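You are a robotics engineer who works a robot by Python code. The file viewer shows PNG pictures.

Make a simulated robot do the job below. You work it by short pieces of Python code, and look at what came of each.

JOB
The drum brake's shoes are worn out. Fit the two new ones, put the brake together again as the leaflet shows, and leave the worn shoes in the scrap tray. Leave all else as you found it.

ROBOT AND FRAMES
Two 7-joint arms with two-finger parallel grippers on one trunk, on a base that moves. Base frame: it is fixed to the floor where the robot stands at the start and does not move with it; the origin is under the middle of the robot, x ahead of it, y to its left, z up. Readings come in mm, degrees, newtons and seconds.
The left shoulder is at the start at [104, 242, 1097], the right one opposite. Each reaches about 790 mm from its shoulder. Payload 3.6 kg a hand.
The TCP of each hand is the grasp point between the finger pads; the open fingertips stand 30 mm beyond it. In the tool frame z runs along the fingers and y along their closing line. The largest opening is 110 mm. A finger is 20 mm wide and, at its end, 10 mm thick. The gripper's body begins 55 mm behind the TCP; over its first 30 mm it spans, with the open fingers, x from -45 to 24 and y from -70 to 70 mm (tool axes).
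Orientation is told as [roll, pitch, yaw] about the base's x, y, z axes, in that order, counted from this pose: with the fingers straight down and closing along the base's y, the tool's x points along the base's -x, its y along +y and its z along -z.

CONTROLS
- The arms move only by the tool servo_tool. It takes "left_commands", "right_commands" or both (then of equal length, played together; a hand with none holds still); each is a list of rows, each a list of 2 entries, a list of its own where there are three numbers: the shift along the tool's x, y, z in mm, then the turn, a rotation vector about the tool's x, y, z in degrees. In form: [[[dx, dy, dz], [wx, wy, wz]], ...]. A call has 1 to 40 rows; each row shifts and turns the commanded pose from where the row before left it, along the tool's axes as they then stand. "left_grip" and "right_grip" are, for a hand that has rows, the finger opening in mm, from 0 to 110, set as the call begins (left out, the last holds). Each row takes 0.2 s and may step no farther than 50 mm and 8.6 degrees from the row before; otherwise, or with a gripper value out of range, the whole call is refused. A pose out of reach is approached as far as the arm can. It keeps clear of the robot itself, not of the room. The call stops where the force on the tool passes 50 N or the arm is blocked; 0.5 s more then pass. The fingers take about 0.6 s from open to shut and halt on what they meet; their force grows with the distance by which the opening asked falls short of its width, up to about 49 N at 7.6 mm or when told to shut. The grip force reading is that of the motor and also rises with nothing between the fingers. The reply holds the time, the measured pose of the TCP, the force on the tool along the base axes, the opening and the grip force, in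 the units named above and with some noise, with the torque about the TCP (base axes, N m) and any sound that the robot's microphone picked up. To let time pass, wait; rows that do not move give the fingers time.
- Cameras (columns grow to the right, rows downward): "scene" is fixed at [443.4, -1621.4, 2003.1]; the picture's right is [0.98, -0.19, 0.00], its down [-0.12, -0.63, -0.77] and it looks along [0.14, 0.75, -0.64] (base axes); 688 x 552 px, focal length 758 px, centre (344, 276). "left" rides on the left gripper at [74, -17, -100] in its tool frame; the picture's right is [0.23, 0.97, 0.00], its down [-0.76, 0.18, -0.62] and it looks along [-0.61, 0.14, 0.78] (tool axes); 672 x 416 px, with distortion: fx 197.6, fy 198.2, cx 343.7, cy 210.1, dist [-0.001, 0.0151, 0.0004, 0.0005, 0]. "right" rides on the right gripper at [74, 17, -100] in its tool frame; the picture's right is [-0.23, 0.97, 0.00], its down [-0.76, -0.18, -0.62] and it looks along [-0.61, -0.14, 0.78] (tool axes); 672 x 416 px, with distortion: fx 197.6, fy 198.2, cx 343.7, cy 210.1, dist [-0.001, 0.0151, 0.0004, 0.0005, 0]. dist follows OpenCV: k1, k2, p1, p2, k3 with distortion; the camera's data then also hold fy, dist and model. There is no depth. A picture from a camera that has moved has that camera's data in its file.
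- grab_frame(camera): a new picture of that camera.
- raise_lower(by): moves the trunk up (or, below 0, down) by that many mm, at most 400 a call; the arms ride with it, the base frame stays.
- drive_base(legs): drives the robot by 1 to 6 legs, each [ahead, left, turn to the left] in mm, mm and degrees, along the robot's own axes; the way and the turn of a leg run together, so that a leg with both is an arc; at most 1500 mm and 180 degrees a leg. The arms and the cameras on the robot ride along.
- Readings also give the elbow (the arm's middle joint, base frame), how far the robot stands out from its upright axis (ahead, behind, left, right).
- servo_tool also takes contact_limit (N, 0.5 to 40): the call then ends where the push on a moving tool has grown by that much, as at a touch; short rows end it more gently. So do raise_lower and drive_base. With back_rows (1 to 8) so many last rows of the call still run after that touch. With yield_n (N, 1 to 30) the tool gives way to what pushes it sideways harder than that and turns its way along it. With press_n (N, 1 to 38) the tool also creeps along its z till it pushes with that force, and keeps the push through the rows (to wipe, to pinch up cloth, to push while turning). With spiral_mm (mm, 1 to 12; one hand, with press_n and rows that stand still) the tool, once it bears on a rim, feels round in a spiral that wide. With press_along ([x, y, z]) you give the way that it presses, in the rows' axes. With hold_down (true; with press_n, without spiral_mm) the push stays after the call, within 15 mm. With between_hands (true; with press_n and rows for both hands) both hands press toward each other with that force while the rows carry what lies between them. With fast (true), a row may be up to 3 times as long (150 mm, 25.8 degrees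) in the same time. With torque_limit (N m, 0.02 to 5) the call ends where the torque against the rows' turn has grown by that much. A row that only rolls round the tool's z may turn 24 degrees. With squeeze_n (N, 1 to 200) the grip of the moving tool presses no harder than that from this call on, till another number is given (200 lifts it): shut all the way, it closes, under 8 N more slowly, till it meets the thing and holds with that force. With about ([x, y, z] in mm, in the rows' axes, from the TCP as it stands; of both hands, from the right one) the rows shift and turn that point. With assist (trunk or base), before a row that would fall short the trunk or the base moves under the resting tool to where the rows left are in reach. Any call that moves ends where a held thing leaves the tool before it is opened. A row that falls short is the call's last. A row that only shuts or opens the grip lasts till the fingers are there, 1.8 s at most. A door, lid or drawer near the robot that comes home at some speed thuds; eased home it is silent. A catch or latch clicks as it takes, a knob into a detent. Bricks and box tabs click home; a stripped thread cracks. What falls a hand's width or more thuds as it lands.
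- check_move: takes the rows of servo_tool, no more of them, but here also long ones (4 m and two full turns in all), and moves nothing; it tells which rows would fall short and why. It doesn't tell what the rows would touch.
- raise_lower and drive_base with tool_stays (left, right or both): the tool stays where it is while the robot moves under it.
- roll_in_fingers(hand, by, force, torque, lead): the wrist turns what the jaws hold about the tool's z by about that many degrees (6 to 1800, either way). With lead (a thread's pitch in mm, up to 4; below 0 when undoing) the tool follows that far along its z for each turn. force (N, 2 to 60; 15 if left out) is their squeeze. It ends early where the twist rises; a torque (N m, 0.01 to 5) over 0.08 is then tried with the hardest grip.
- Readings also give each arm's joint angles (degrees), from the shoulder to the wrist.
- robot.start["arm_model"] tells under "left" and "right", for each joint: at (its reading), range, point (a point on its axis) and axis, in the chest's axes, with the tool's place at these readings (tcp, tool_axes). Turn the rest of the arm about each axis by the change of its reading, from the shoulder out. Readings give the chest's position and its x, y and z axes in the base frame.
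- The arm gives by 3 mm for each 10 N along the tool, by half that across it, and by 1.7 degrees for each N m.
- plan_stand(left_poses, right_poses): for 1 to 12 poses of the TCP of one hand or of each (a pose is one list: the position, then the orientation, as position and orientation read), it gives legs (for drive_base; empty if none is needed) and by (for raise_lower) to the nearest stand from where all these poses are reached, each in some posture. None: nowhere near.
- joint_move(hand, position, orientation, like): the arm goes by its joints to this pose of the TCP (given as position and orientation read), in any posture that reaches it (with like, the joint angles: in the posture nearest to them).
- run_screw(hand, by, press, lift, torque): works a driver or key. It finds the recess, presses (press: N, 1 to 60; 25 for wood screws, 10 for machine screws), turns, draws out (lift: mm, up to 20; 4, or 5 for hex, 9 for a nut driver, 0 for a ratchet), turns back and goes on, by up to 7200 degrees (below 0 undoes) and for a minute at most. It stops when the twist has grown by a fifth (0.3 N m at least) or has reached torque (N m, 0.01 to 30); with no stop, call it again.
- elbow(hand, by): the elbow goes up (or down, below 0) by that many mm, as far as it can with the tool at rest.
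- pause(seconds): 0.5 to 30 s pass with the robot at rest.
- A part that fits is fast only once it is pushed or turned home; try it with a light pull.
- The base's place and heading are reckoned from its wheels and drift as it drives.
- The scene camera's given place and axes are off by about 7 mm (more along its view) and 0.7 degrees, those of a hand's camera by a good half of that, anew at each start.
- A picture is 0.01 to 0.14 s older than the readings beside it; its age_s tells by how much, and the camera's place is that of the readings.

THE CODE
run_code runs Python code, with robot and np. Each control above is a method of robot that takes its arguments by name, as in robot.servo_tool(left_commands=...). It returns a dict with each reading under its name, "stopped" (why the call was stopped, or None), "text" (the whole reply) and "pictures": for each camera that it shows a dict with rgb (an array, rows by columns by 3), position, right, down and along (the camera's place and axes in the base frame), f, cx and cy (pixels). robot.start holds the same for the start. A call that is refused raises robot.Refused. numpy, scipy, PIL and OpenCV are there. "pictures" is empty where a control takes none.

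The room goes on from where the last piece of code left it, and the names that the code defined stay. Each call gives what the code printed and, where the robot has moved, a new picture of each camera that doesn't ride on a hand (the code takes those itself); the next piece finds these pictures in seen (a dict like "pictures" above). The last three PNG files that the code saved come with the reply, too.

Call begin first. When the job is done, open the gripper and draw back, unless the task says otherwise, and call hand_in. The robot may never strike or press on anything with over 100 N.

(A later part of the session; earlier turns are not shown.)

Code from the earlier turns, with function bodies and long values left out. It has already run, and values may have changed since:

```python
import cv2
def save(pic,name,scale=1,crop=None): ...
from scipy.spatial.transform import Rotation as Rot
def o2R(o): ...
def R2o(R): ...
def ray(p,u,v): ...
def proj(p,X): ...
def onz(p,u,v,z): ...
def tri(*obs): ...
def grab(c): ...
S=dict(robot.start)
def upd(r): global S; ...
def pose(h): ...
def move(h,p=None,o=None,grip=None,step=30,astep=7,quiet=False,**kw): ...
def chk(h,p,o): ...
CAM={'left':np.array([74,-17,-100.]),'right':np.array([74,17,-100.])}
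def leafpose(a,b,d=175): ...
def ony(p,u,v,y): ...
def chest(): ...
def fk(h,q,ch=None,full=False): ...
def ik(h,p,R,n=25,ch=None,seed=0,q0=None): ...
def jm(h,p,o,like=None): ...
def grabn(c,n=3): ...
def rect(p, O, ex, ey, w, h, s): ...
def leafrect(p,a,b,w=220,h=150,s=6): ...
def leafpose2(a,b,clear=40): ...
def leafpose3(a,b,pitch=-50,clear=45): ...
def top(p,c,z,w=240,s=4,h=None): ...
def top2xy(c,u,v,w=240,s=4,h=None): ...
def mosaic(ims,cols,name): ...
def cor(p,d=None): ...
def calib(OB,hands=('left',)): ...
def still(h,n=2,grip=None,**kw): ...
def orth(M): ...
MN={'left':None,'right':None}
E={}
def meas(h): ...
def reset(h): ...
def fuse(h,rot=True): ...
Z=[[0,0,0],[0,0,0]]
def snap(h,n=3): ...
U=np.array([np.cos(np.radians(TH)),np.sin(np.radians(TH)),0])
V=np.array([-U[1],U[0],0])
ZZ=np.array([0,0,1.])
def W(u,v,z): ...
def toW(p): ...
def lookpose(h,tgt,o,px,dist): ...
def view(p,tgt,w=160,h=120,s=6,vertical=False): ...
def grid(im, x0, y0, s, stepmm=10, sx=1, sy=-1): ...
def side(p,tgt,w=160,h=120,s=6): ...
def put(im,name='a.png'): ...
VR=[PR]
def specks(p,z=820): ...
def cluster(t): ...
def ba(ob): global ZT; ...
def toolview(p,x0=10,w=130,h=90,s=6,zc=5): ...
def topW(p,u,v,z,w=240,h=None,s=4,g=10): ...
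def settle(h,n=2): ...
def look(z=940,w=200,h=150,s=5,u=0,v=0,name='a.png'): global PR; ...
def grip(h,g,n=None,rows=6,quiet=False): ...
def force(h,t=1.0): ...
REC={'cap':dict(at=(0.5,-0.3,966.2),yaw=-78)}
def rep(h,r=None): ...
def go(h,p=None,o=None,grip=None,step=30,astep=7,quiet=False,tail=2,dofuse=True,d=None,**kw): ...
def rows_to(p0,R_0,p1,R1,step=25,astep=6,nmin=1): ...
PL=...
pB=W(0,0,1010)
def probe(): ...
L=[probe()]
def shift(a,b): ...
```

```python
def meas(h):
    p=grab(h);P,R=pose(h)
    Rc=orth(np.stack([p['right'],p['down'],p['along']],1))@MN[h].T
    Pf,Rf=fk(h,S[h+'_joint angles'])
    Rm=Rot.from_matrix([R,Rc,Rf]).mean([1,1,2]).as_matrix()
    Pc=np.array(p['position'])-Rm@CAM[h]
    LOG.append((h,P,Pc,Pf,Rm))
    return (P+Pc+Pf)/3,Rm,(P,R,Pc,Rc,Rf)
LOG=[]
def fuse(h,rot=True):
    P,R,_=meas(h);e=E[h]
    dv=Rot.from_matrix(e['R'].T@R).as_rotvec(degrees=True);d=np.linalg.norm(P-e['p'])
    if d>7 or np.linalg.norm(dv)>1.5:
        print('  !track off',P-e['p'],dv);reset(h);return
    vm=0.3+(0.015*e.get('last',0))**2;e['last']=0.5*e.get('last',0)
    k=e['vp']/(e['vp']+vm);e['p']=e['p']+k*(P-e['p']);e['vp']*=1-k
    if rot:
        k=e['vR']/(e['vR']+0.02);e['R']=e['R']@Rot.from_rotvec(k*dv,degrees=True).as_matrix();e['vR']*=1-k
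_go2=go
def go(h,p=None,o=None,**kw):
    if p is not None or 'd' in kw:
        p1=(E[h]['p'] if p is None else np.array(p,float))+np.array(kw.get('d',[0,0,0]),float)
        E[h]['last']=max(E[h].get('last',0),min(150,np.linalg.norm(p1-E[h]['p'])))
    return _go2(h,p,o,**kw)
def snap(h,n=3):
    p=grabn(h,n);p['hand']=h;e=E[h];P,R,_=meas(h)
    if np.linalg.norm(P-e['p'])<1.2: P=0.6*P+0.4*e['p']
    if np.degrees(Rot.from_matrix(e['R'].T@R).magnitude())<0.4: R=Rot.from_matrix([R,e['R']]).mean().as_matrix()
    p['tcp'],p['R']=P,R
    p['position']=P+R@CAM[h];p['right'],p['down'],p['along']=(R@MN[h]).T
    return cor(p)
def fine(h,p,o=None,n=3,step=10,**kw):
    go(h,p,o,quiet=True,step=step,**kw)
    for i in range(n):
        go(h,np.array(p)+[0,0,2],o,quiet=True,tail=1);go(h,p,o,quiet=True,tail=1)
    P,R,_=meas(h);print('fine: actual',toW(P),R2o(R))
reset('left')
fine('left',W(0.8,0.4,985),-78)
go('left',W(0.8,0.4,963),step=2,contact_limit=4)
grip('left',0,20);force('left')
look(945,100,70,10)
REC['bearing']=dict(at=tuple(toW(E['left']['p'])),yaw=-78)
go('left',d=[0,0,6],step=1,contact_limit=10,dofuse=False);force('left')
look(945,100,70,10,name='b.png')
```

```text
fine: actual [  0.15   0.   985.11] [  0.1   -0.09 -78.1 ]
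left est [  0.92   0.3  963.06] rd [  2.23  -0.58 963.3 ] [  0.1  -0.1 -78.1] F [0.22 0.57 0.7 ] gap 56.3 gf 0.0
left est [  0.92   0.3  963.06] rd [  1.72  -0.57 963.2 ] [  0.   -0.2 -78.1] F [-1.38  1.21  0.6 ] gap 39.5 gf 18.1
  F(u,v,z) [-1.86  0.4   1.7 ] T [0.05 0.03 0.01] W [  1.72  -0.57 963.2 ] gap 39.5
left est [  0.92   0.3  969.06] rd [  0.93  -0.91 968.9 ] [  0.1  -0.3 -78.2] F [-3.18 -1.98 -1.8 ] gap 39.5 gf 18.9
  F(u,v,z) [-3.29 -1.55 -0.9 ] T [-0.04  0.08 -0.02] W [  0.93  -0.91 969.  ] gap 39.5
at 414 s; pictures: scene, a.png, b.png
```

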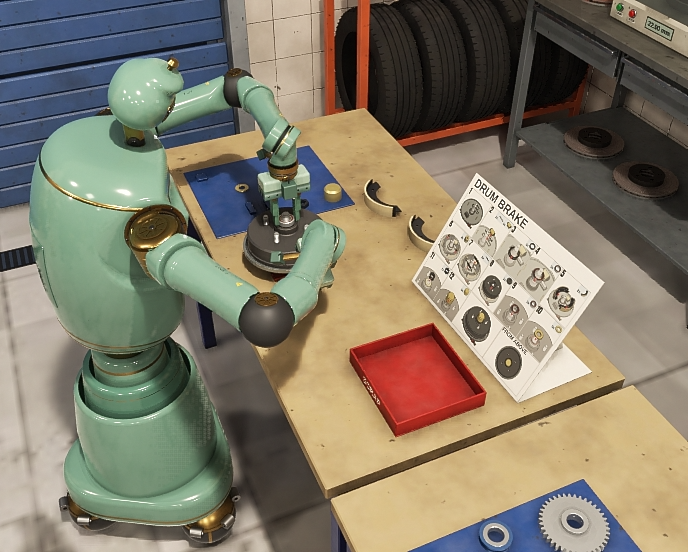

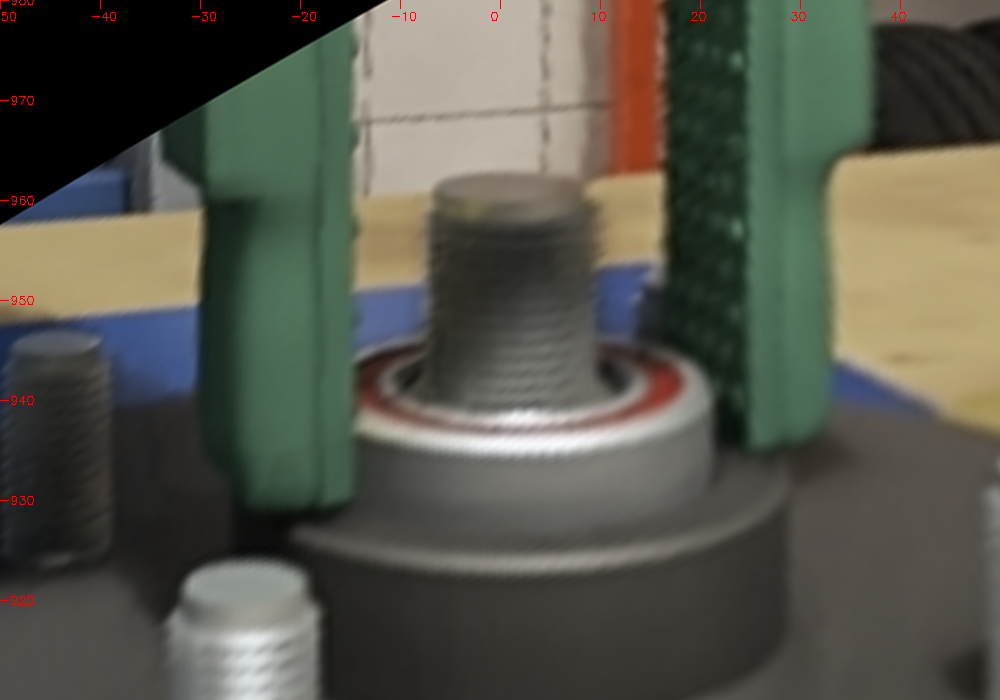

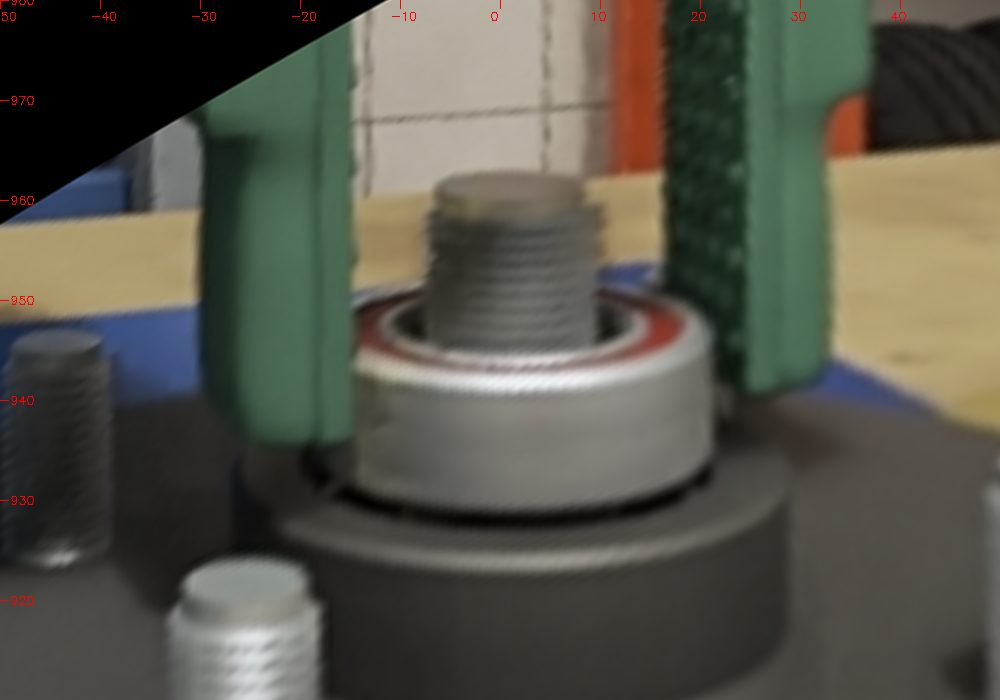

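```python
def setdown(h,u,v,zc,yaw=None,zfrom=None,lim=3):
    go(h,W(u,v,zc+22),yaw,step=12,quiet=True)
    go(h,W(u,v,zc+8),step=4,quiet=True)
    r=go(h,W(u,v,zc-8),step=1.2,contact_limit=lim);force(h,0.5);return r
go('left',W(0.3,0,1000),step=2,contact_limit=8)
look(960,100,70,10)
REC['bearing']['held']=snap('left')
go('left',d=[0,0,15],quiet=True)
go('left',W(-10,420,1010),step=20,quiet=True)
r=setdown('left',-10,420,861)
PL=snap('left');save(PL,'b.png',4,(240,100,460,240))
```

```text
left est [  0.38   0.12 999.98] rd [  1.41   1.34 999.9 ] [  0.   -0.1 -78.1] F [-0.15  0.24 -0.7 ] gap 39.5 gf 18.5
left est [ -9.57 419.91 861.27] rd [ -7.86 418.99 862.  ] [  0.1  -0.3 -78.1] F [-0.68 -0.78 -1.1 ] gap 39.5 gf 18.9
   | stopped in row 9 (left hand): the force on the tool changed by as much as was asked; the commanded pose now lies on the row's line, as far along as the tool got
  F(u,v,z) [-0.05 -0.71  0.  ] T [0.01 0.01 0.  ] W [ -7.86 418.99 862.  ] gap 39.5
at 430 s; pictures: scene, a.png, b.png
```

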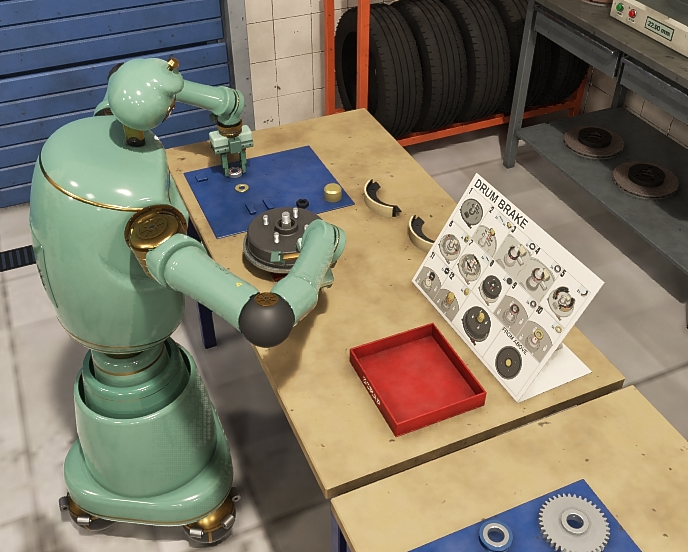

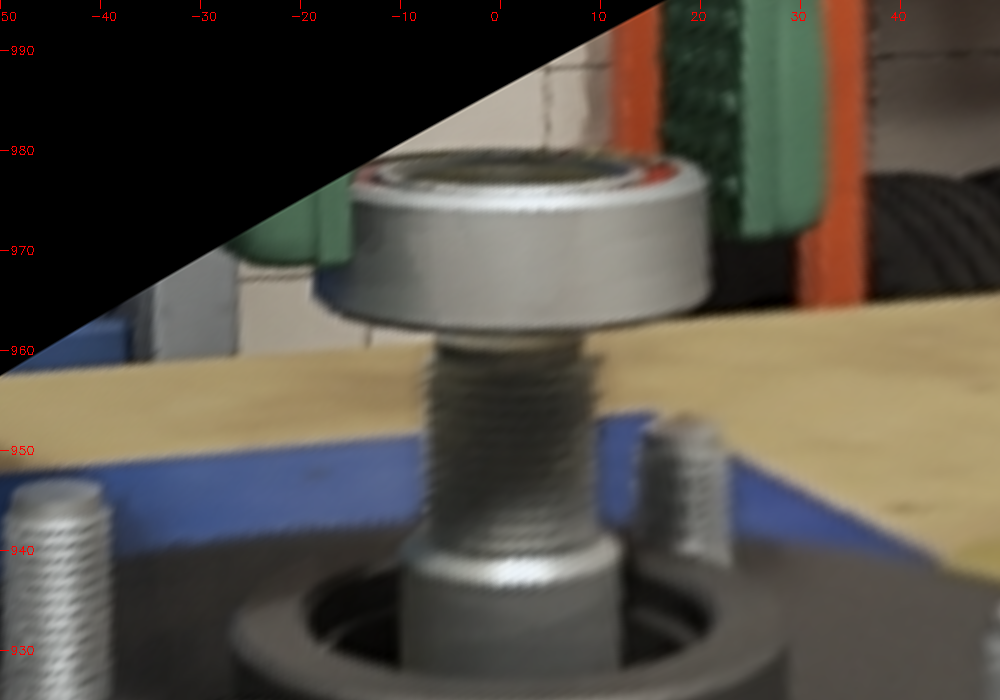

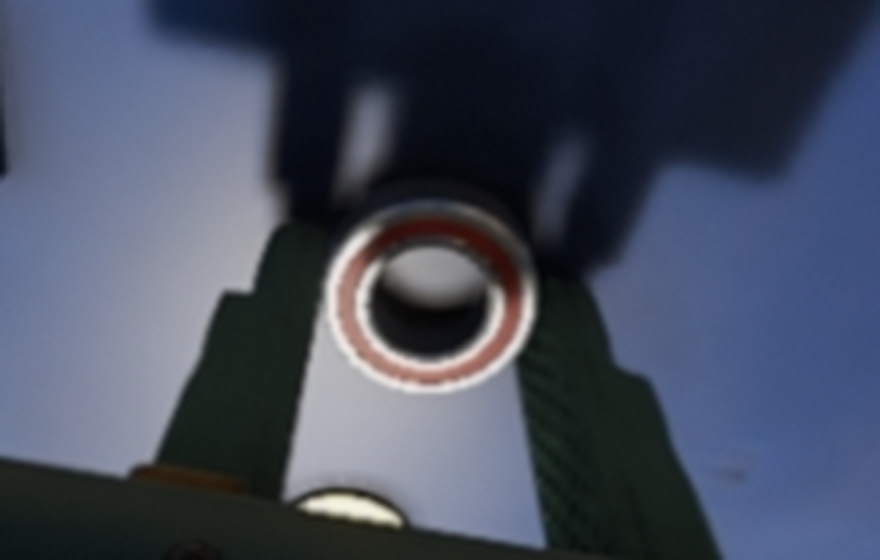

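```python
REC['bearing']['mat']=tuple(toW(E['left']['p']))
grip('left',56,rows=3)
go('left',d=[0,0,50],step=15,quiet=True)
REC['bearing']['pic']=snap('left')
go('left',W(0,300,1010),step=20,quiet=True)
go('left',W(0.5,0,1005),-78,grip=72,step=20,quiet=True)
fine('left',W(0.5,0.2,975),-78)
PL=snap('left');put(topW(PL,0,0,930,100,100,8),'b.png');REC['drum']={'pic0':PL}
go('left',W(0.5,0.2,946.5),step=2,contact_limit=4)
grip('left',0,200);force('left')
look(930,100,70,10)
REC['drum'].update(at=tuple(toW(E['left']['p'])),yaw=-78)
```

```text
left est [ -9.57 419.91 861.27] rd [ -7.63 418.12 861.4 ] [  0.1  -0.3 -78.1] F [0.99 0.81 0.2 ] gap 56.6 gf 0.0
fine: actual [ -0.1   -0.19 975.71] [  0.12  -0.25 -78.15]
left est [  0.49   0.21 946.6 ] rd [  0.63   0.58 946.3 ] [  0.1  -0.3 -78.1] F [ 0.76 -0.26  0.7 ] gap 72.4 gf 0.1
left est [  0.49   0.21 946.6 ] rd [  1.05   0.6  946.1 ] [  0.1  -0.3 -78.1] F [ 1.34 -1.41  1.5 ] gap 56.0 gf 48.8
  F(u,v,z) [0.94 0.11 2.1 ] T [-0.04 -0.02  0.02] W [  0.95   0.62 946.1 ] gap 56.0
at 450 s; pictures: scene, b.png, a.png
```

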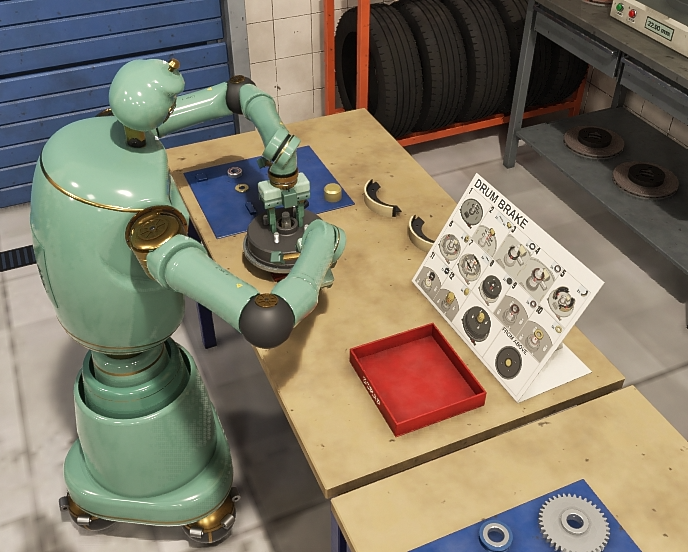

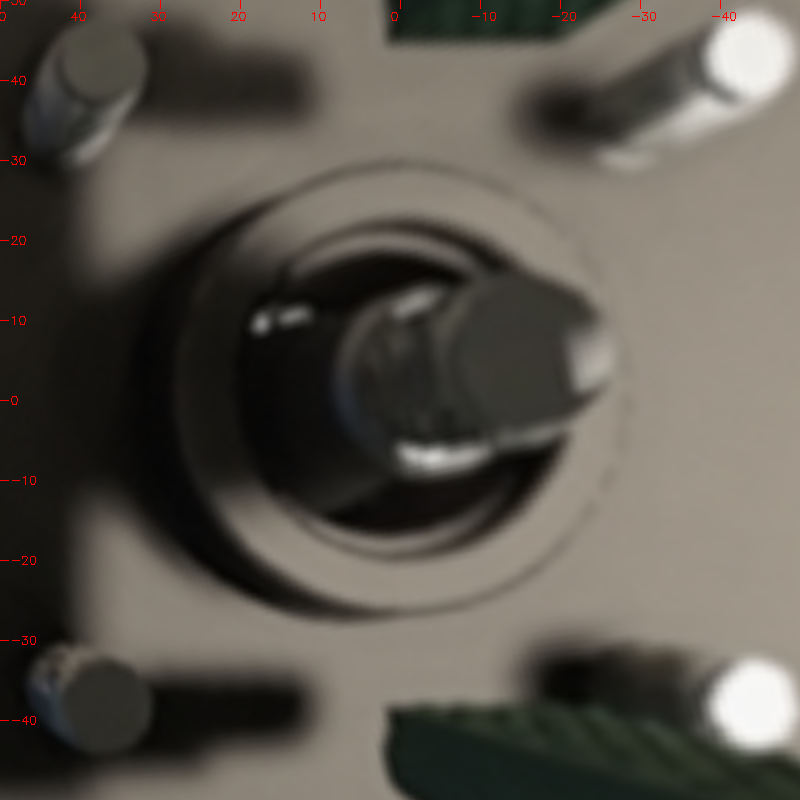

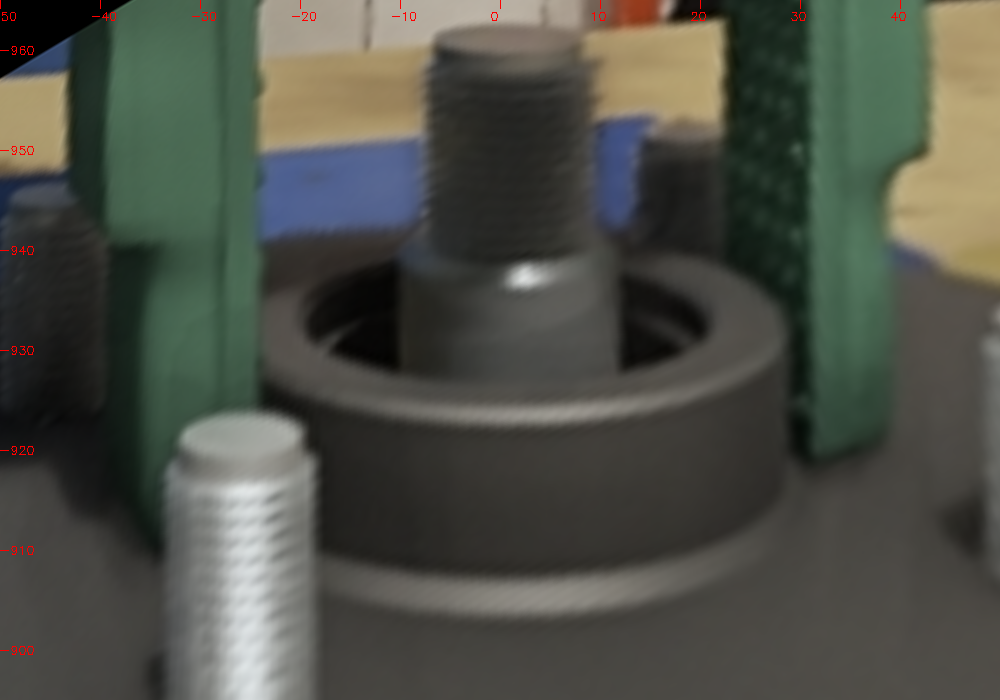

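```python
for i in range(4):
    r=go('left',d=[0,0,3],step=1,contact_limit=25,dofuse=False,quiet=True);F=force('left')
    if r['stopped'] or F[2]<-30:break
rep('left')
look(920,240,160,5)
PL=snap('left');put(topW(PL,0,0,930+toW(PL['tcp'])[2]-946.5,100,100,8),'b.png')
```

```text
F(u,v,z) [-0.08 -0.39 -7.9 ] T [-0.04 -0.03  0.03] W [  1.05   0.6  946.2 ] gap 56.0
  F(u,v,z) [ -1.84  -0.02 -15.7 ] T [-0.02 -0.03  0.01] W [  1.56  -0.84 947.  ] gap 56.0
  F(u,v,z) [ -1.89  -0.21 -23.2 ] T [-0.02  0.    0.  ] W [  1.4    0.32 947.5 ] gap 56.0
  F(u,v,z) [  0.56   0.7  -21.7 ] T [-0.02 -0.05  0.04] W [  2.06   0.07 951.9 ] gap 56.0
left est [  0.49   0.21 958.6 ] rd [  2.06   0.07 951.9 ] [ -0.1  -0.2 -78.1] F [  0.56   0.7  -21.7 ] gap 56.0 gf 49.2
at 458 s; pictures: scene, a.png, b.png
```

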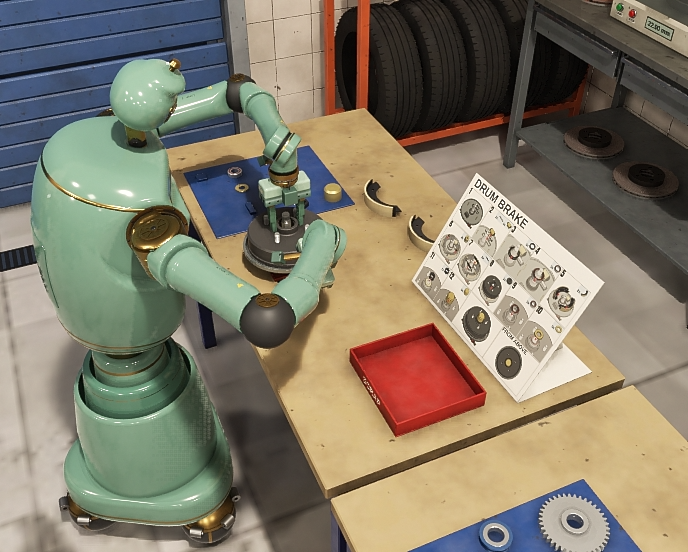

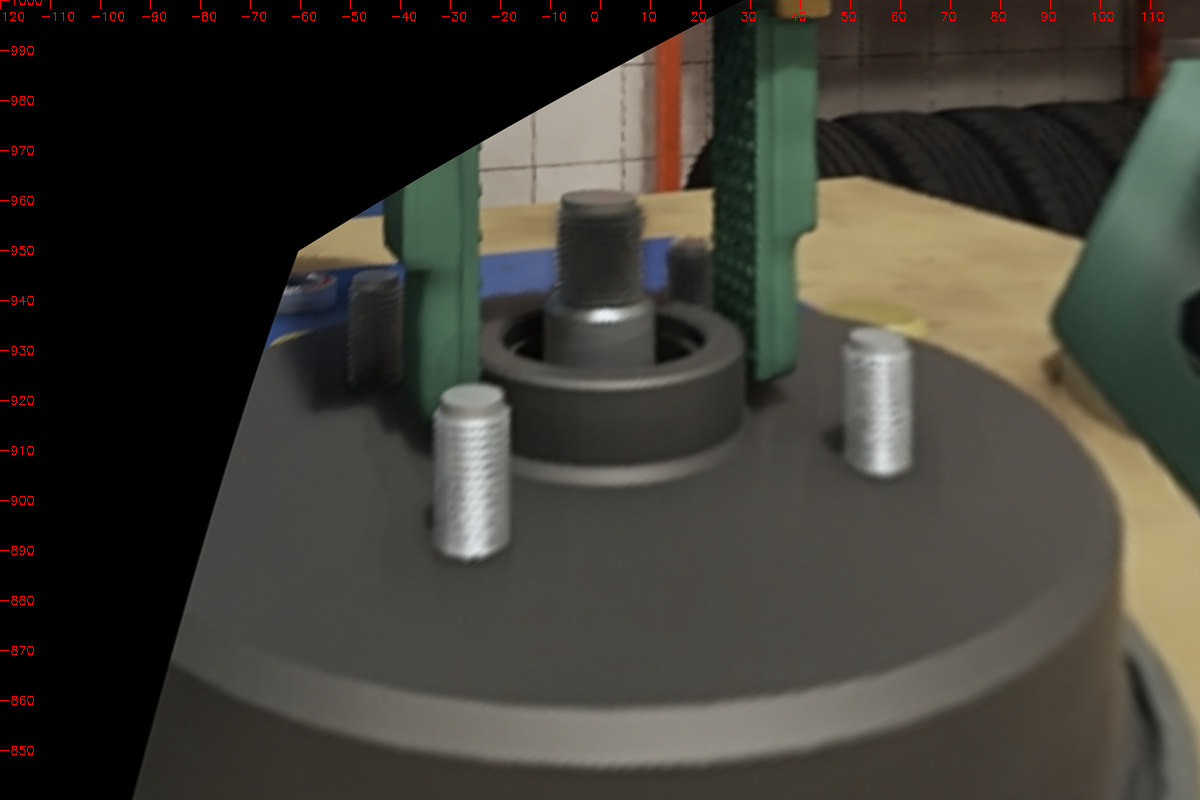

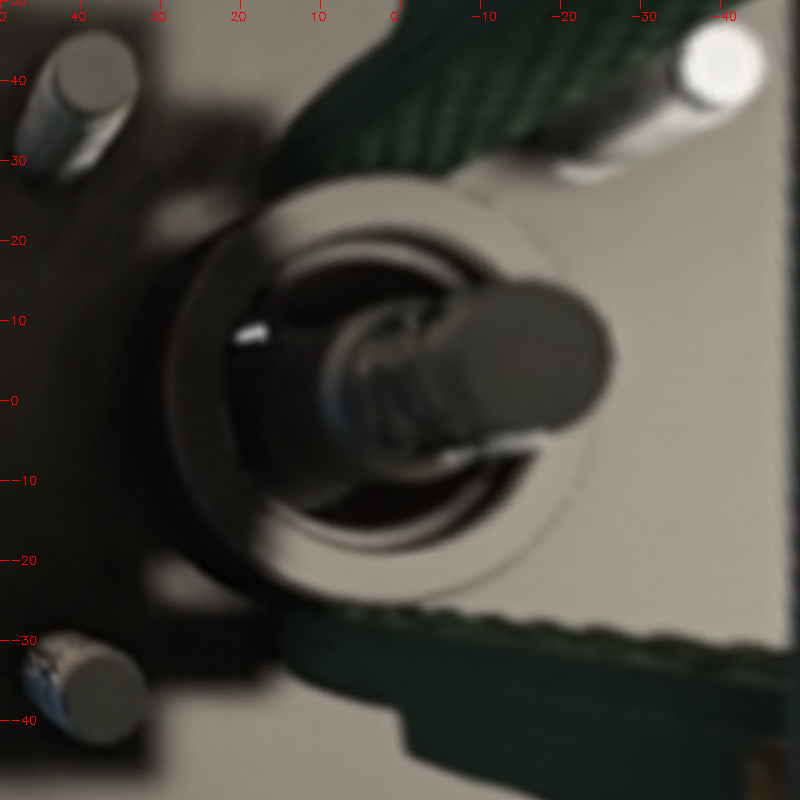

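```python
go('left',d=[0,0,-6.5],step=1,dofuse=False,quiet=True);force('left')
grip('left',66,rows=3)
fine('left',W(0.8,0.2,955),-78,n=1)
go('left',W(0.8,0.2,946.5),step=2,contact_limit=4)
grip('left',0,200);force('left')
for y in (-76,-73,-70,-74,-78):
    r=go('left',o=y,astep=1,torque_limit=0.5,dofuse=False,quiet=True);print(S['left_orientation']);force('left')
    if y==-70: PL=snap('left');put(topW(PL,0,0,936,120,120,6),'b.png')
```

```text
F(u,v,z) [ 1.44 -0.92 -1.6 ] T [-0.04  0.03 -0.01] W [  1.96   0.09 951.9 ] gap 56.0
left est [  0.49   0.21 952.1 ] rd [  1.22   0.46 953.6 ] [ -0.1  -0.2 -78.1] F [-0.06 -0.29 -1.1 ] gap 66.0 gf 0.0
fine: actual [  1.23   0.08 955.16] [ -0.01  -0.21 -78.15]
left est [  0.66   0.09 946.67] rd [  0.18  -1.06 947.6 ] [ -0.1  -0.2 -78.1] F [-0.19  0.55 -1.  ] gap 66.0 gf 0.0
left est [  0.66   0.09 946.67] rd [  2.5   0.7 947.1] [ -0.1  -0.2 -78.1] F [ 0.85 -0.79  2.2 ] gap 55.7 gf 49.2
  F(u,v,z) [ 2.03 -0.53  1.6 ] T [-0.02 -0.02 -0.01] W [  2.5   0.7 947.1] gap 55.7
[0.1, -0.2, -76.4]
  F(u,v,z) [2.17 2.5  1.3 ] T [-0.01 -0.04 -0.07] W [  2.16   0.56 947.1 ] gap 55.7
[-0.1, -0.1, -73.8]
  F(u,v,z) [-1.92 -1.33  1.4 ] T [-0.02  0.   -0.13] W [  2.46   0.5  947.1 ] gap 55.7
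[-0.1, -0.2, -70.4]
  F(u,v,z) [-1.85  1.41  0.8 ] T [ 0.04  0.01 -0.01] W [  2.5   0.7 947.1] gap 55.7
[0.0, -0.2, -73.7]
  F(u,v,z) [ 0.72 -0.46  1.8 ] T [ 0.   -0.04  0.03] W [  2.23   0.86 947.1 ] gap 55.7
[-0.1, 0.0, -77.7]
  F(u,v,z) [-1.27  0.78 -0.1 ] T [0.04 0.   0.03] W [  2.4    0.72 947.1 ] gap 55.7
at 480 s; pictures: scene, b.png
```

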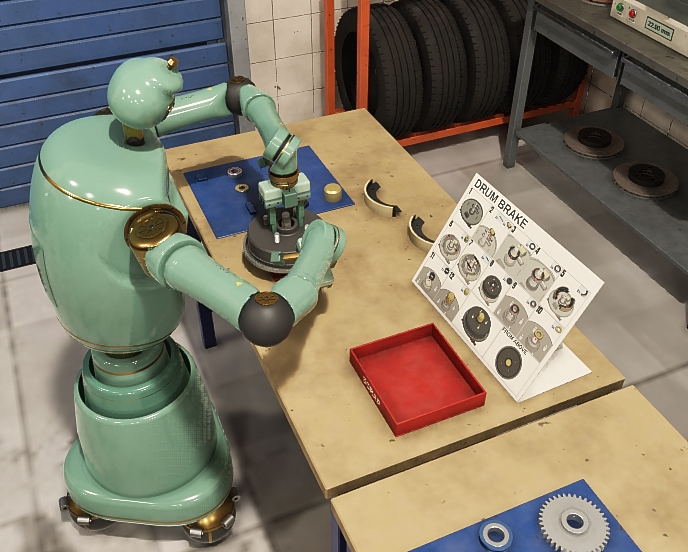

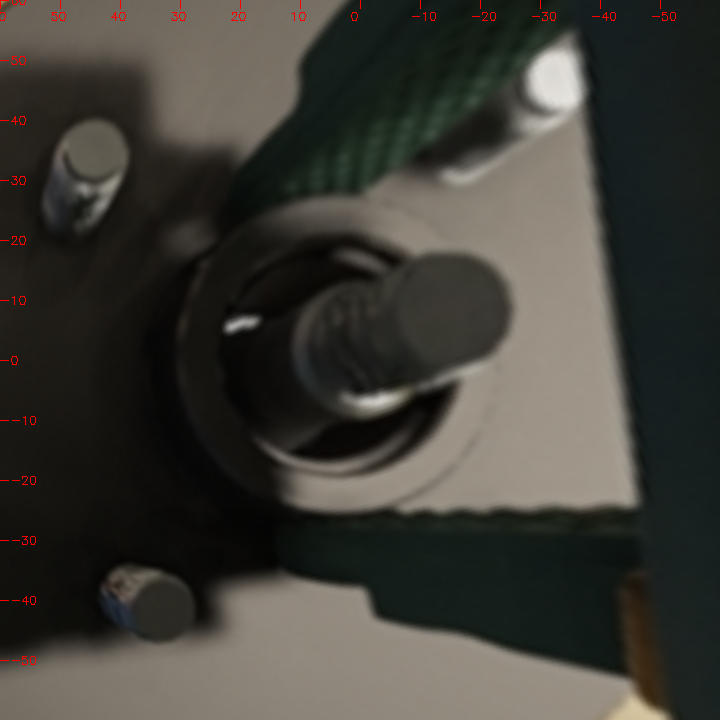

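```python
r=go('left',o=-33,astep=3,torque_limit=0.6,dofuse=False);force('left')
grip('left',66,rows=3)
go('left',d=[0,0,60],step=10,quiet=True)
fine('left',W(0,0,1010),-78,grip=110,n=1)
PL=snap('left');put(topW(PL,0,0,936.3,140,140,6),'b.png')
AL=15
RLs=Rot.from_rotvec(-U*np.radians(AL)).as_matrix()@o2R([0,0,-78]);RRs=Rot.from_rotvec(U*np.radians(AL)).as_matrix()@o2R([0,0,102])
print('tool z',RLs[:,2]@U,RLs[:,2]@V,RRs[:,2]@V,'x',RLs[:,0]@V,RRs[:,0]@V)
for h,R,s in (('left',RLs,1),('right',RRs,-1)):
    for (u,v,z) in ((0,0,946),(0,0,1070),(-10,-250,1070),(-10,-250,911)):
        q0=S[h+'_joint angles'] if h=='left' else [120,66,-96,118,140,-117,4]
        o=ik(h,W(u,v+s*59,z),R,q0=np.array(q0,float));print(h,(u,v,z),[(round(a[0]),a[1].round(),toW(a[2]).round()) for a in o])
```

```text
left est [  0.66   0.09 946.67] rd [  2.21   1.27 947.1 ] [  0.   -0.2 -33.4] F [-1.89 -0.21  0.  ] gap 55.7 gf 49.4
  F(u,v,z) [-1.82  0.08  0.  ] T [ 0.02  0.06 -0.07] W [  2.31   1.25 947.1 ] gap 55.7
left est [  0.66   0.09 946.67] rd [  1.17   0.67 949.  ] [  0.   -0.1 -33.3] F [ 0.   0.  -0.3] gap 65.8 gf 0.1
fine: actual [   0.33   -0.27 1009.53] [ -0.19   0.06 -78.15]
tool z 4.793718836593566e-20 -0.25881904510252074 0.25881904510252074 x 0.9659258262890682 -0.9659258262890683
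left (0, 0, 946) [(27, array([103.,  26., -84., 117., 121., -96.,  30.]), array([ -24.,  395., 1103.]))]
left (0, 0, 1070) [(21, array([ 118.,   24.,  -78.,  110.,  143., -105.,   32.]), array([ -32.,  387., 1185.]))]
left (-10, -250, 1070) [(0, array([ 122.,  -23.,  -81.,   60.,  137., -103.,   28.]), array([ -58.,  138., 1197.]))]
left (-10, -250, 911) [(2, array([ 98., -21., -86.,  69., 111., -95.,  29.]), array([ -39.,  146., 1077.]))]
right (0, 0, 946) [(19, array([102.,  43., -83., 125., 124., -96.,  21.]), array([ -70., -388., 1102.]))]
right (0, 0, 1070) [(16, array([ 120.,   41.,  -80.,  117.,  148., -106.,   24.]), array([ -75., -378., 1181.]))]
right (-10, -250, 1070) [(1, array([ 124.,   79.,  -84.,  113.,  163., -129.,   -2.]), array([-236., -497., 1137.]))]
right (-10, -250, 911) [(23, array([ 78.,  84., -65., 121., 131., -99., -24.]), array([-260., -505., 1088.]))]
at 491 s; pictures: scene, b.png
```

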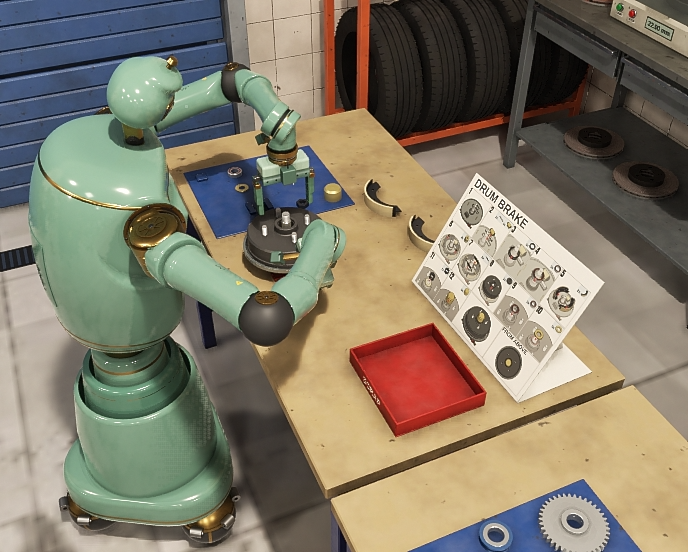

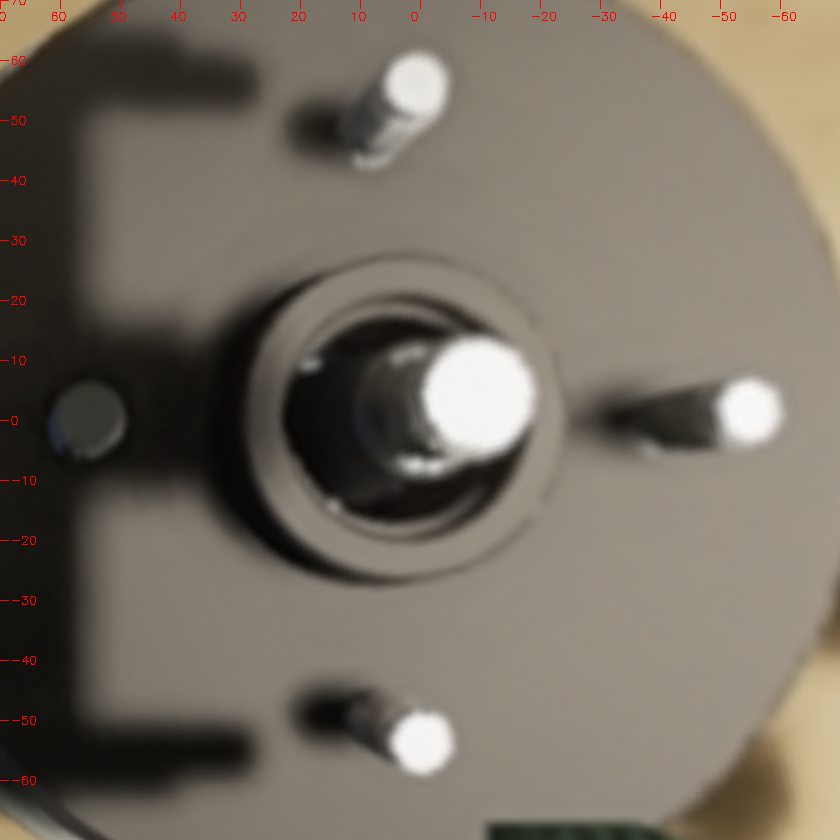

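```python
AL=30
RLs=Rot.from_rotvec(-U*np.radians(AL)).as_matrix()@o2R([0,0,-78]);RRs=Rot.from_rotvec(U*np.radians(AL)).as_matrix()@o2R([0,0,102])
GP={'left':W(0.7,54.7,928)-RLs@[1,0,20],'right':W(1.5,-54.7,928)-RRs@[1,0,20]};GR={'left':RLs,'right':RRs}
print(toW(GP['left']),toW(GP['right']))
for h in ('left','right'):
    for (u,v,z) in ((0,0,0),(0,0,125),(10,-230,125),(10,-230,-35)):
        q0=S[h+'_joint angles'] if h=='left' else [120,66,-96,118,140,-117,4]
        o=ik(h,GP[h]+u*U+v*V+z*ZZ,GR[h],q0=np.array(q0,float));print(h,(u,v,z),[(round(a[0]),a[1].round(),toW(a[2]).round()) for a in o])
put(side(cor(VR[4]),W(0,0,870),300,180,4))
put(topW(cor(VR[4]),10,-200,820,330,330,3),'b.png')
```

```text
[  0.7   63.83 945.82] [  1.5  -63.83 945.82]
left (0, 0, 0) [(22, array([ 91.,  34., -75., 122., 113., -85.,  21.]), array([ -48.,  438., 1053.]))]
left (0, 0, 125) [(28, array([107.,  32., -69., 116., 134., -95.,  26.]), array([ -39.,  427., 1134.]))]
left (10, -230, 125) [(13, array([113., -10., -75.,  78., 123., -89.,  26.]), array([ -20.,  206., 1159.]))]
left (10, -230, -35) [(15, array([ 92.,  -8., -83.,  84., 100., -79.,  23.]), array([ -18.,  215., 1046.]))]
right (0, 0, 0) [(17, array([ 89.,  51., -72., 127., 120., -86.,   8.]), array([-105., -423., 1057.]))]
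right (0, 0, 125) [(21, array([112.,  49., -73., 121., 143., -93.,  13.]), array([ -97., -415., 1144.]))]
right (10, -230, 125) [(0, array([ 113.,   79.,  -76.,  107.,  164., -117.,  -15.]), array([-233., -498., 1124.]))]
right (10, -230, -35) [(25, array([ 80.,  83., -69., 112., 139., -89., -39.]), array([-254., -503., 1085.]))]
at 491 s; pictures: a.png, b.png
```

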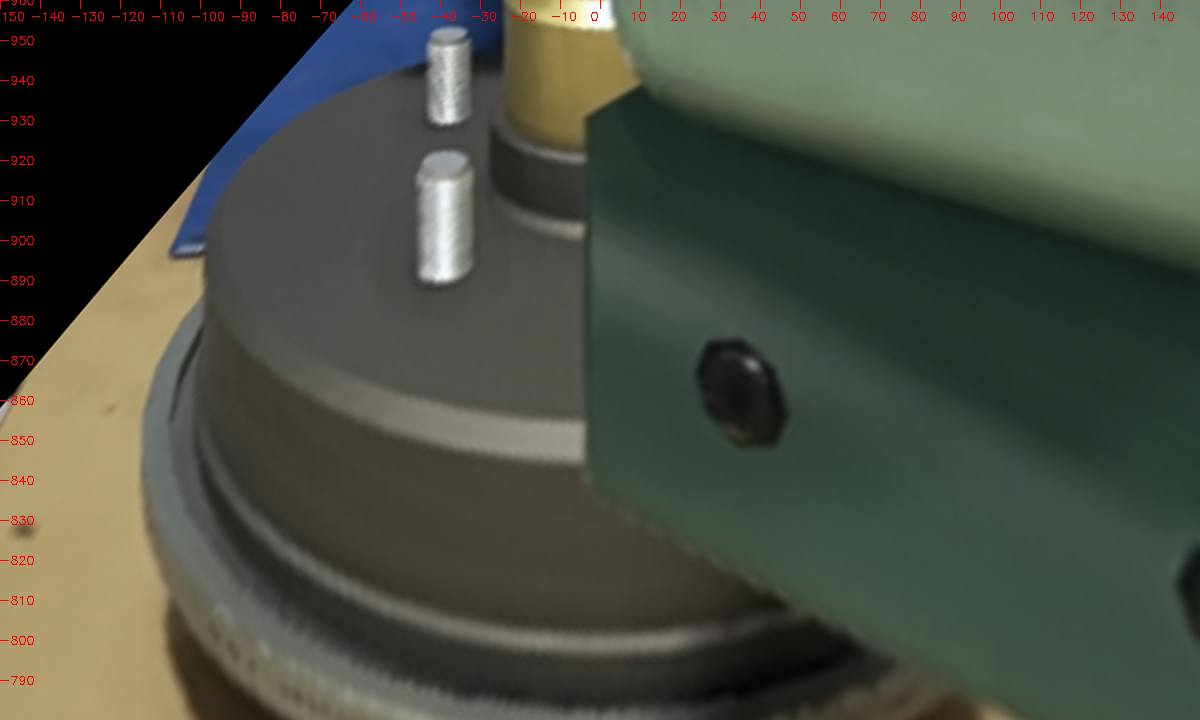

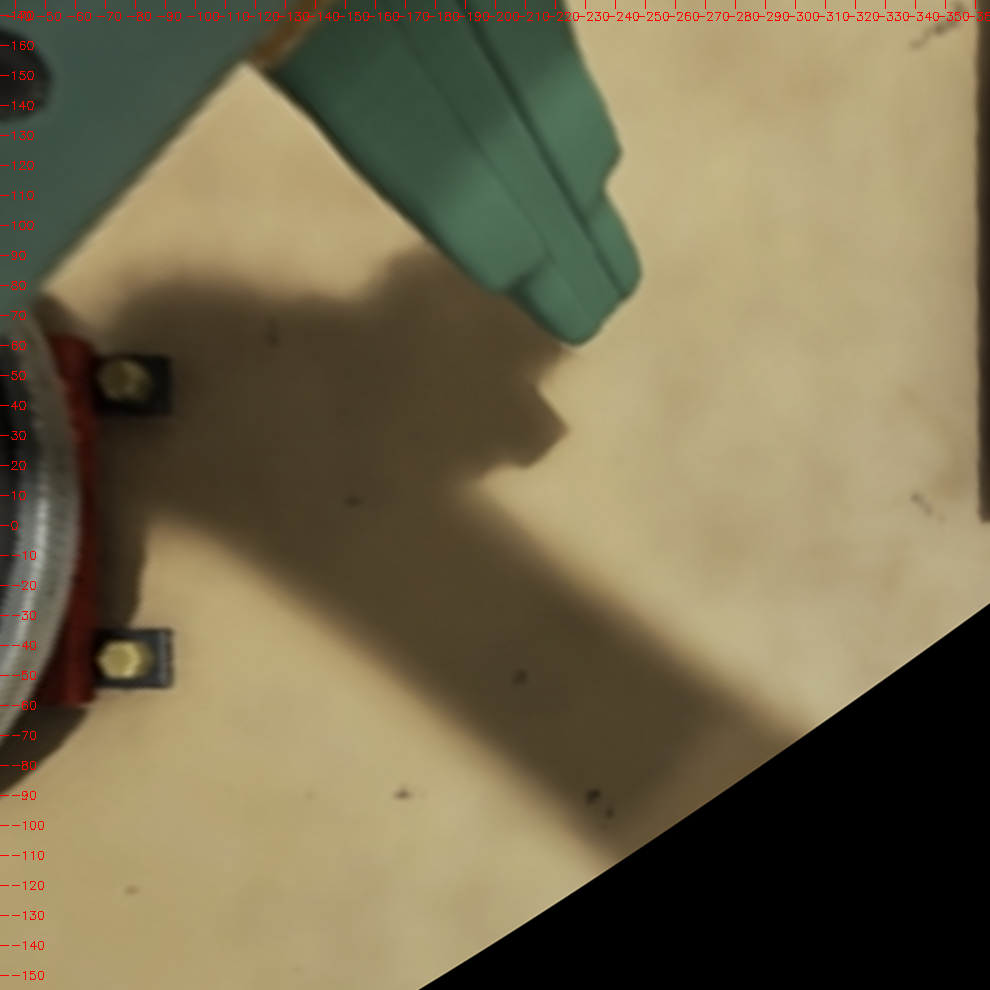

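```python
go('left',GP['left']+[0,0,60]+V*20,RLs,grip=30,step=20)
go('right',W(-5,-200,1010),step=20,quiet=True)
go('right',W(0,-180,1010),o2R([15,0,57]),quiet=True)
go('right',GP['right']+[0,0,60]-V*20,RRs,grip=30,step=20)
for h in ('left','right'):
    fine(h,GP[h]+[0,0,35],GR[h],n=2);print(S[h+'_joint angles'])
def rows2(segs,step=40):
    out={}
    for h in ('left','right'):
        R=E[h]['R'];rows=[]
        for d in segs:
            d=d[0]*U+d[1]*V+d[2]*ZZ;n=int(np.ceil(np.linalg.norm(d)/step));rows+=[[[float(x) for x in R.T@d/n],[0,0,0]]]*n
        out[h+'_commands']=rows
    return out
print(robot.check_move(**rows2([(0,0,-35),(0,0,120),(10,-220,0),(0,0,-155)],25))['text'])
PL=snap('left');PR=snap('right')
mosaic([topW(PL,0,54,936.3,70,70,8),topW(PR,0,-54,936.3,70,70,8)],2,'a.png')
```

```text
left est [   0.71   83.99 1005.88] rd [   1.29   85.91 1006.6 ] [  0.1 -30.  -78. ] F [-0.29  0.57  0.  ] gap 29.8 gf 0.1
right est [   1.36  -83.96 1005.83] rd [   0.27  -85.32 1006.  ] [  0.3 -30.1 101.6] F [-1.06 -0.18  0.1 ] gap 30.1 gf 0.0
fine: actual [  1.23  64.18 980.15] [  0.06 -30.01 -77.99]
[90.0, 31.6, -65.0, 121.5, 120.0, -97.3, 27.1]
fine: actual [  0.61 -63.89 981.46] [  0.23 -30.02 101.62]
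[108.0, 52.4, -84.7, 126.4, 128.1, -78.7, 5.7]
every row is in reach
at 506 s; pictures: scene, a.png
```

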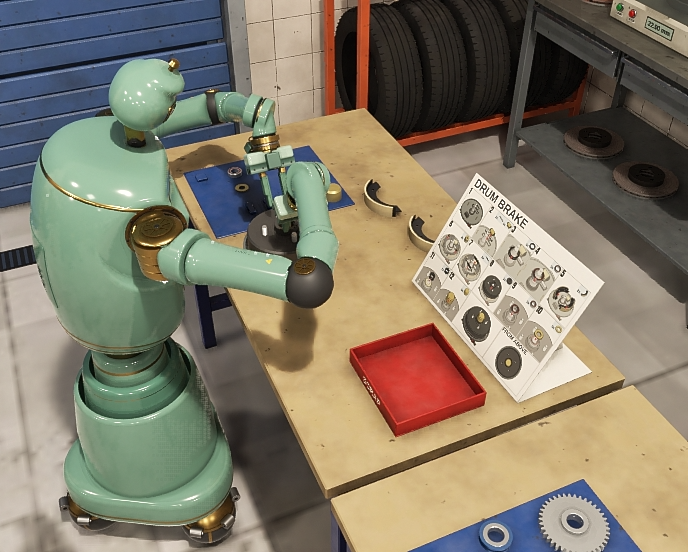

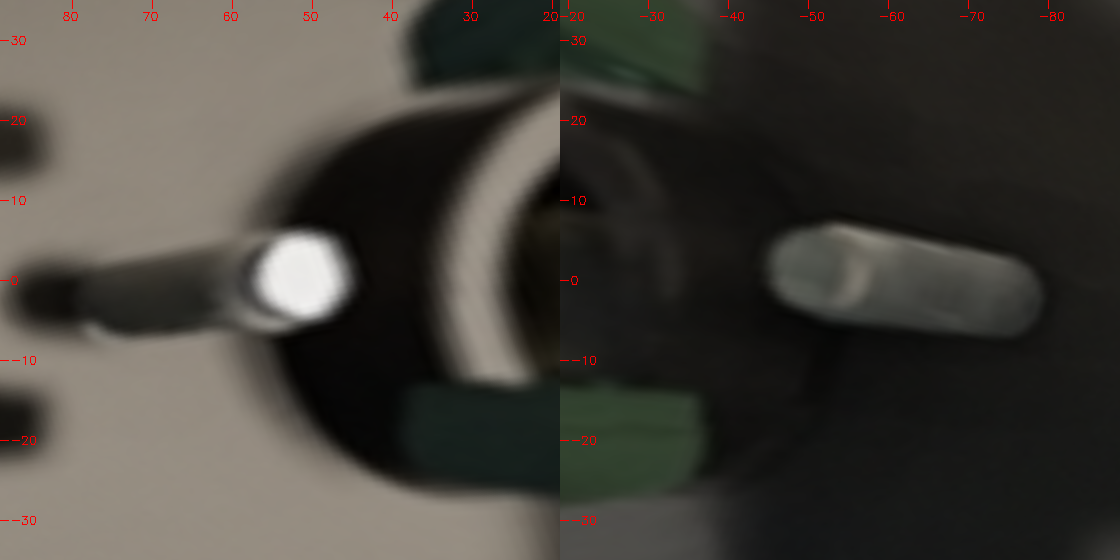

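```python
for h in ('left','right'):
    go(h,GP[h]+[0,0,10],step=4,quiet=True,contact_limit=5)
    r=go(h,GP[h]+[0,0,-5],step=1.2,contact_limit=3)
    go(h,d=[0,0,1.5],dofuse=False)
PL=snap('left');PR=snap('right')
mosaic([side(PL,W(0,54,928),70,70,8),side(PR,W(0,-54,928),70,70,8)],2,'a.png')
```

```text
left est [  0.71  63.8  946.93] rd [  1.98  63.68 946.8 ] [  0.1 -30.1 -77.9] F [-0.21 -0.98  1.7 ] gap 29.8 gf 0.5
   | stopped in row 11 (left hand): the force on the tool changed by as much as was asked; the commanded pose now lies on the row's line, as far along as the tool got
left est [  0.71  63.8  948.43] rd [  1.85  64.01 947.  ] [  0.  -30.  -78.1] F [-0.91 -0.93  0.6 ] gap 29.8 gf 0.1
right est [  1.41 -63.83 946.98] rd [ -0.47 -64.72 946.3 ] [  0.3 -30.1 101.6] F [ 0.69  0.36 -0.2 ] gap 30.1 gf 0.0
   | stopped in row 11 (right hand): the force on the tool changed by as much as was asked; the commanded pose now lies on the row's line, as far along as the tool got
right est [  1.41 -63.83 948.48] rd [ -0.   -65.43 948.8 ] [  0.3 -30.1 101.6] F [ 0.36  0.74 -0.4 ] gap 30.1 gf 0.0
at 517 s; pictures: scene, a.png
```

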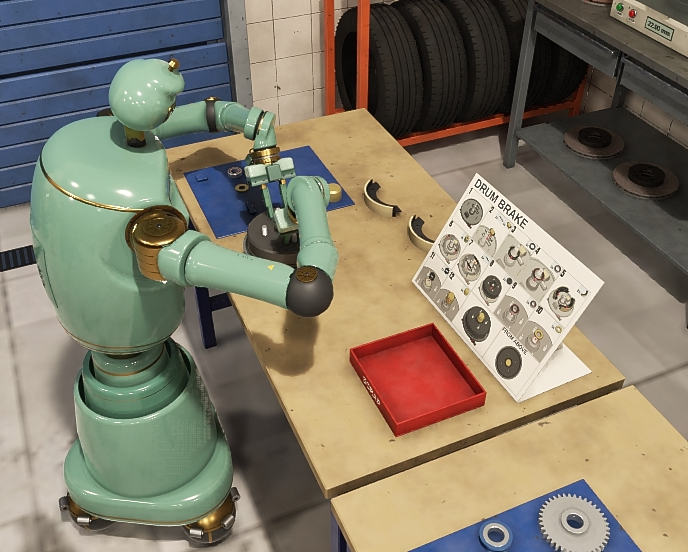

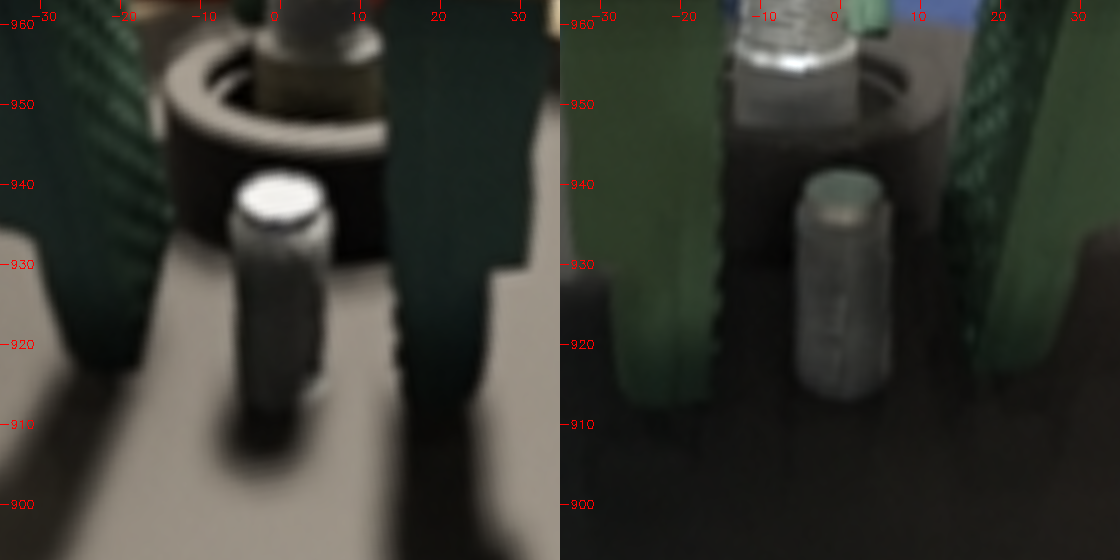

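```python
def wv(x): x=np.array(x);return np.array([x@U,x@V,x[2]])
def force2(t=0.8,pr=True):
    r=upd(robot.pause(seconds=t));F={h:wv(r.get(h+'_mean force',r[h+'_ft_force'])) for h in ('left','right')}
    if pr: print(' L',F['left'],toW(r['left_position']),'T',wv(r['left_torque']),'| R',F['right'],toW(r['right_position']),'T',wv(r['right_torque']),'sum',F['left']+F['right'],r['left_finger_gap'],r['right_finger_gap'])
    return F
def go2(d,step=3,dl=(0,0,0),dr=(0,0,0),prof=None,tail=1,**kw):
    d=np.array(d,float);n=max(1,int(np.ceil(np.linalg.norm(d)/step)))
    w=np.ones(n)/n if prof is None else np.array(prof)/np.sum(prof)
    a={};D={}
    for h,x in (('left',dl),('right',dr)):
        dd=d+np.array(x,float);D[h]=dd[0]*U+dd[1]*V+dd[2]*ZZ
        a[h+'_commands']=[[[float(t) for t in E[h]['R'].T@D[h]*k],[0,0,0]] for k in w]+[Z]*tail
    r=upd(robot.servo_tool(**a,**kw))
    if r['stopped']: print('STOP',r['stopped'])
    else:
        for h in D:E[h]['p']=E[h]['p']+D[h]
    extra=[l for l in S['text'].split('\n') if not l.startswith(('t:','left_','right_','left joints','right joints','trunk travel','robot x','stands out','chest '))]
    if extra: print('   |',' / '.join(extra))
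    return r
upd(robot.servo_tool(left_commands=[Z]*6,right_commands=[Z]*6,left_grip=0,right_grip=0,squeeze_n=200))
force2()
DG={h:E[h]['p'].copy() for h in E}
for i in range(4):
    r=go2((0,0,2.5),1);F=force2()
    if r['stopped'] or min(F['left'][2],F['right'][2])<-19:break
PL=snap('left');PR=snap('right')
mosaic([side(PL,W(0,54,928),70,70,8),side(PR,W(0,-54,928),70,70,8)],2,'a.png')
```

```text
L [-1.73  1.01  1.4 ] [  0.71  63.95 946.4 ] T [-0.05  0.03 -0.06] | R [ 0.98 -1.18 -0.21] [ -0.39 -64.84 947.6 ] T [-0.03 -0.06 -0.03] sum [-0.75 -0.17  1.19] 11.0 10.7
 L [-1.61  4.54 -4.52] [  1.    63.89 946.3 ] T [-0.15  0.07 -0.04] | R [-2.43 -4.47 -7.86] [  1.78 -65.2  948.  ] T [-0.06 -0.07  0.03] sum [ -4.04   0.07 -12.38] 11.0 10.7
 L [-1.81  3.01 -8.19] [  2.11  64.27 948.2 ] T [-0.11 -0.01 -0.1 ] | R [  1.57  -3.43 -10.79] [  1.94 -64.92 948.1 ] T [-0.1  -0.06 -0.11] sum [ -0.24  -0.42 -18.98] 11.0 10.7
 L [ -1.18   2.09 -14.51] [  2.22  65.27 949.8 ] T [ 0.1   0.03 -0.1 ] | R [  1.18  -2.18 -14.4 ] [  0.58 -65.55 949.4 ] T [-0.18 -0.02 -0.05] sum [  0.    -0.09 -28.91] 11.0 10.7
 L [ -1.71   3.5  -14.18] [  2.8   65.14 952.8 ] T [ 0.07  0.12 -0.04] | R [  0.24  -4.09 -15.64] [  1.47 -65.23 952.9 ] T [-0.21 -0.03 -0.06] sum [ -1.47  -0.59 -29.82] 11.0 10.7
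at 527 s; pictures: scene, a.png
```

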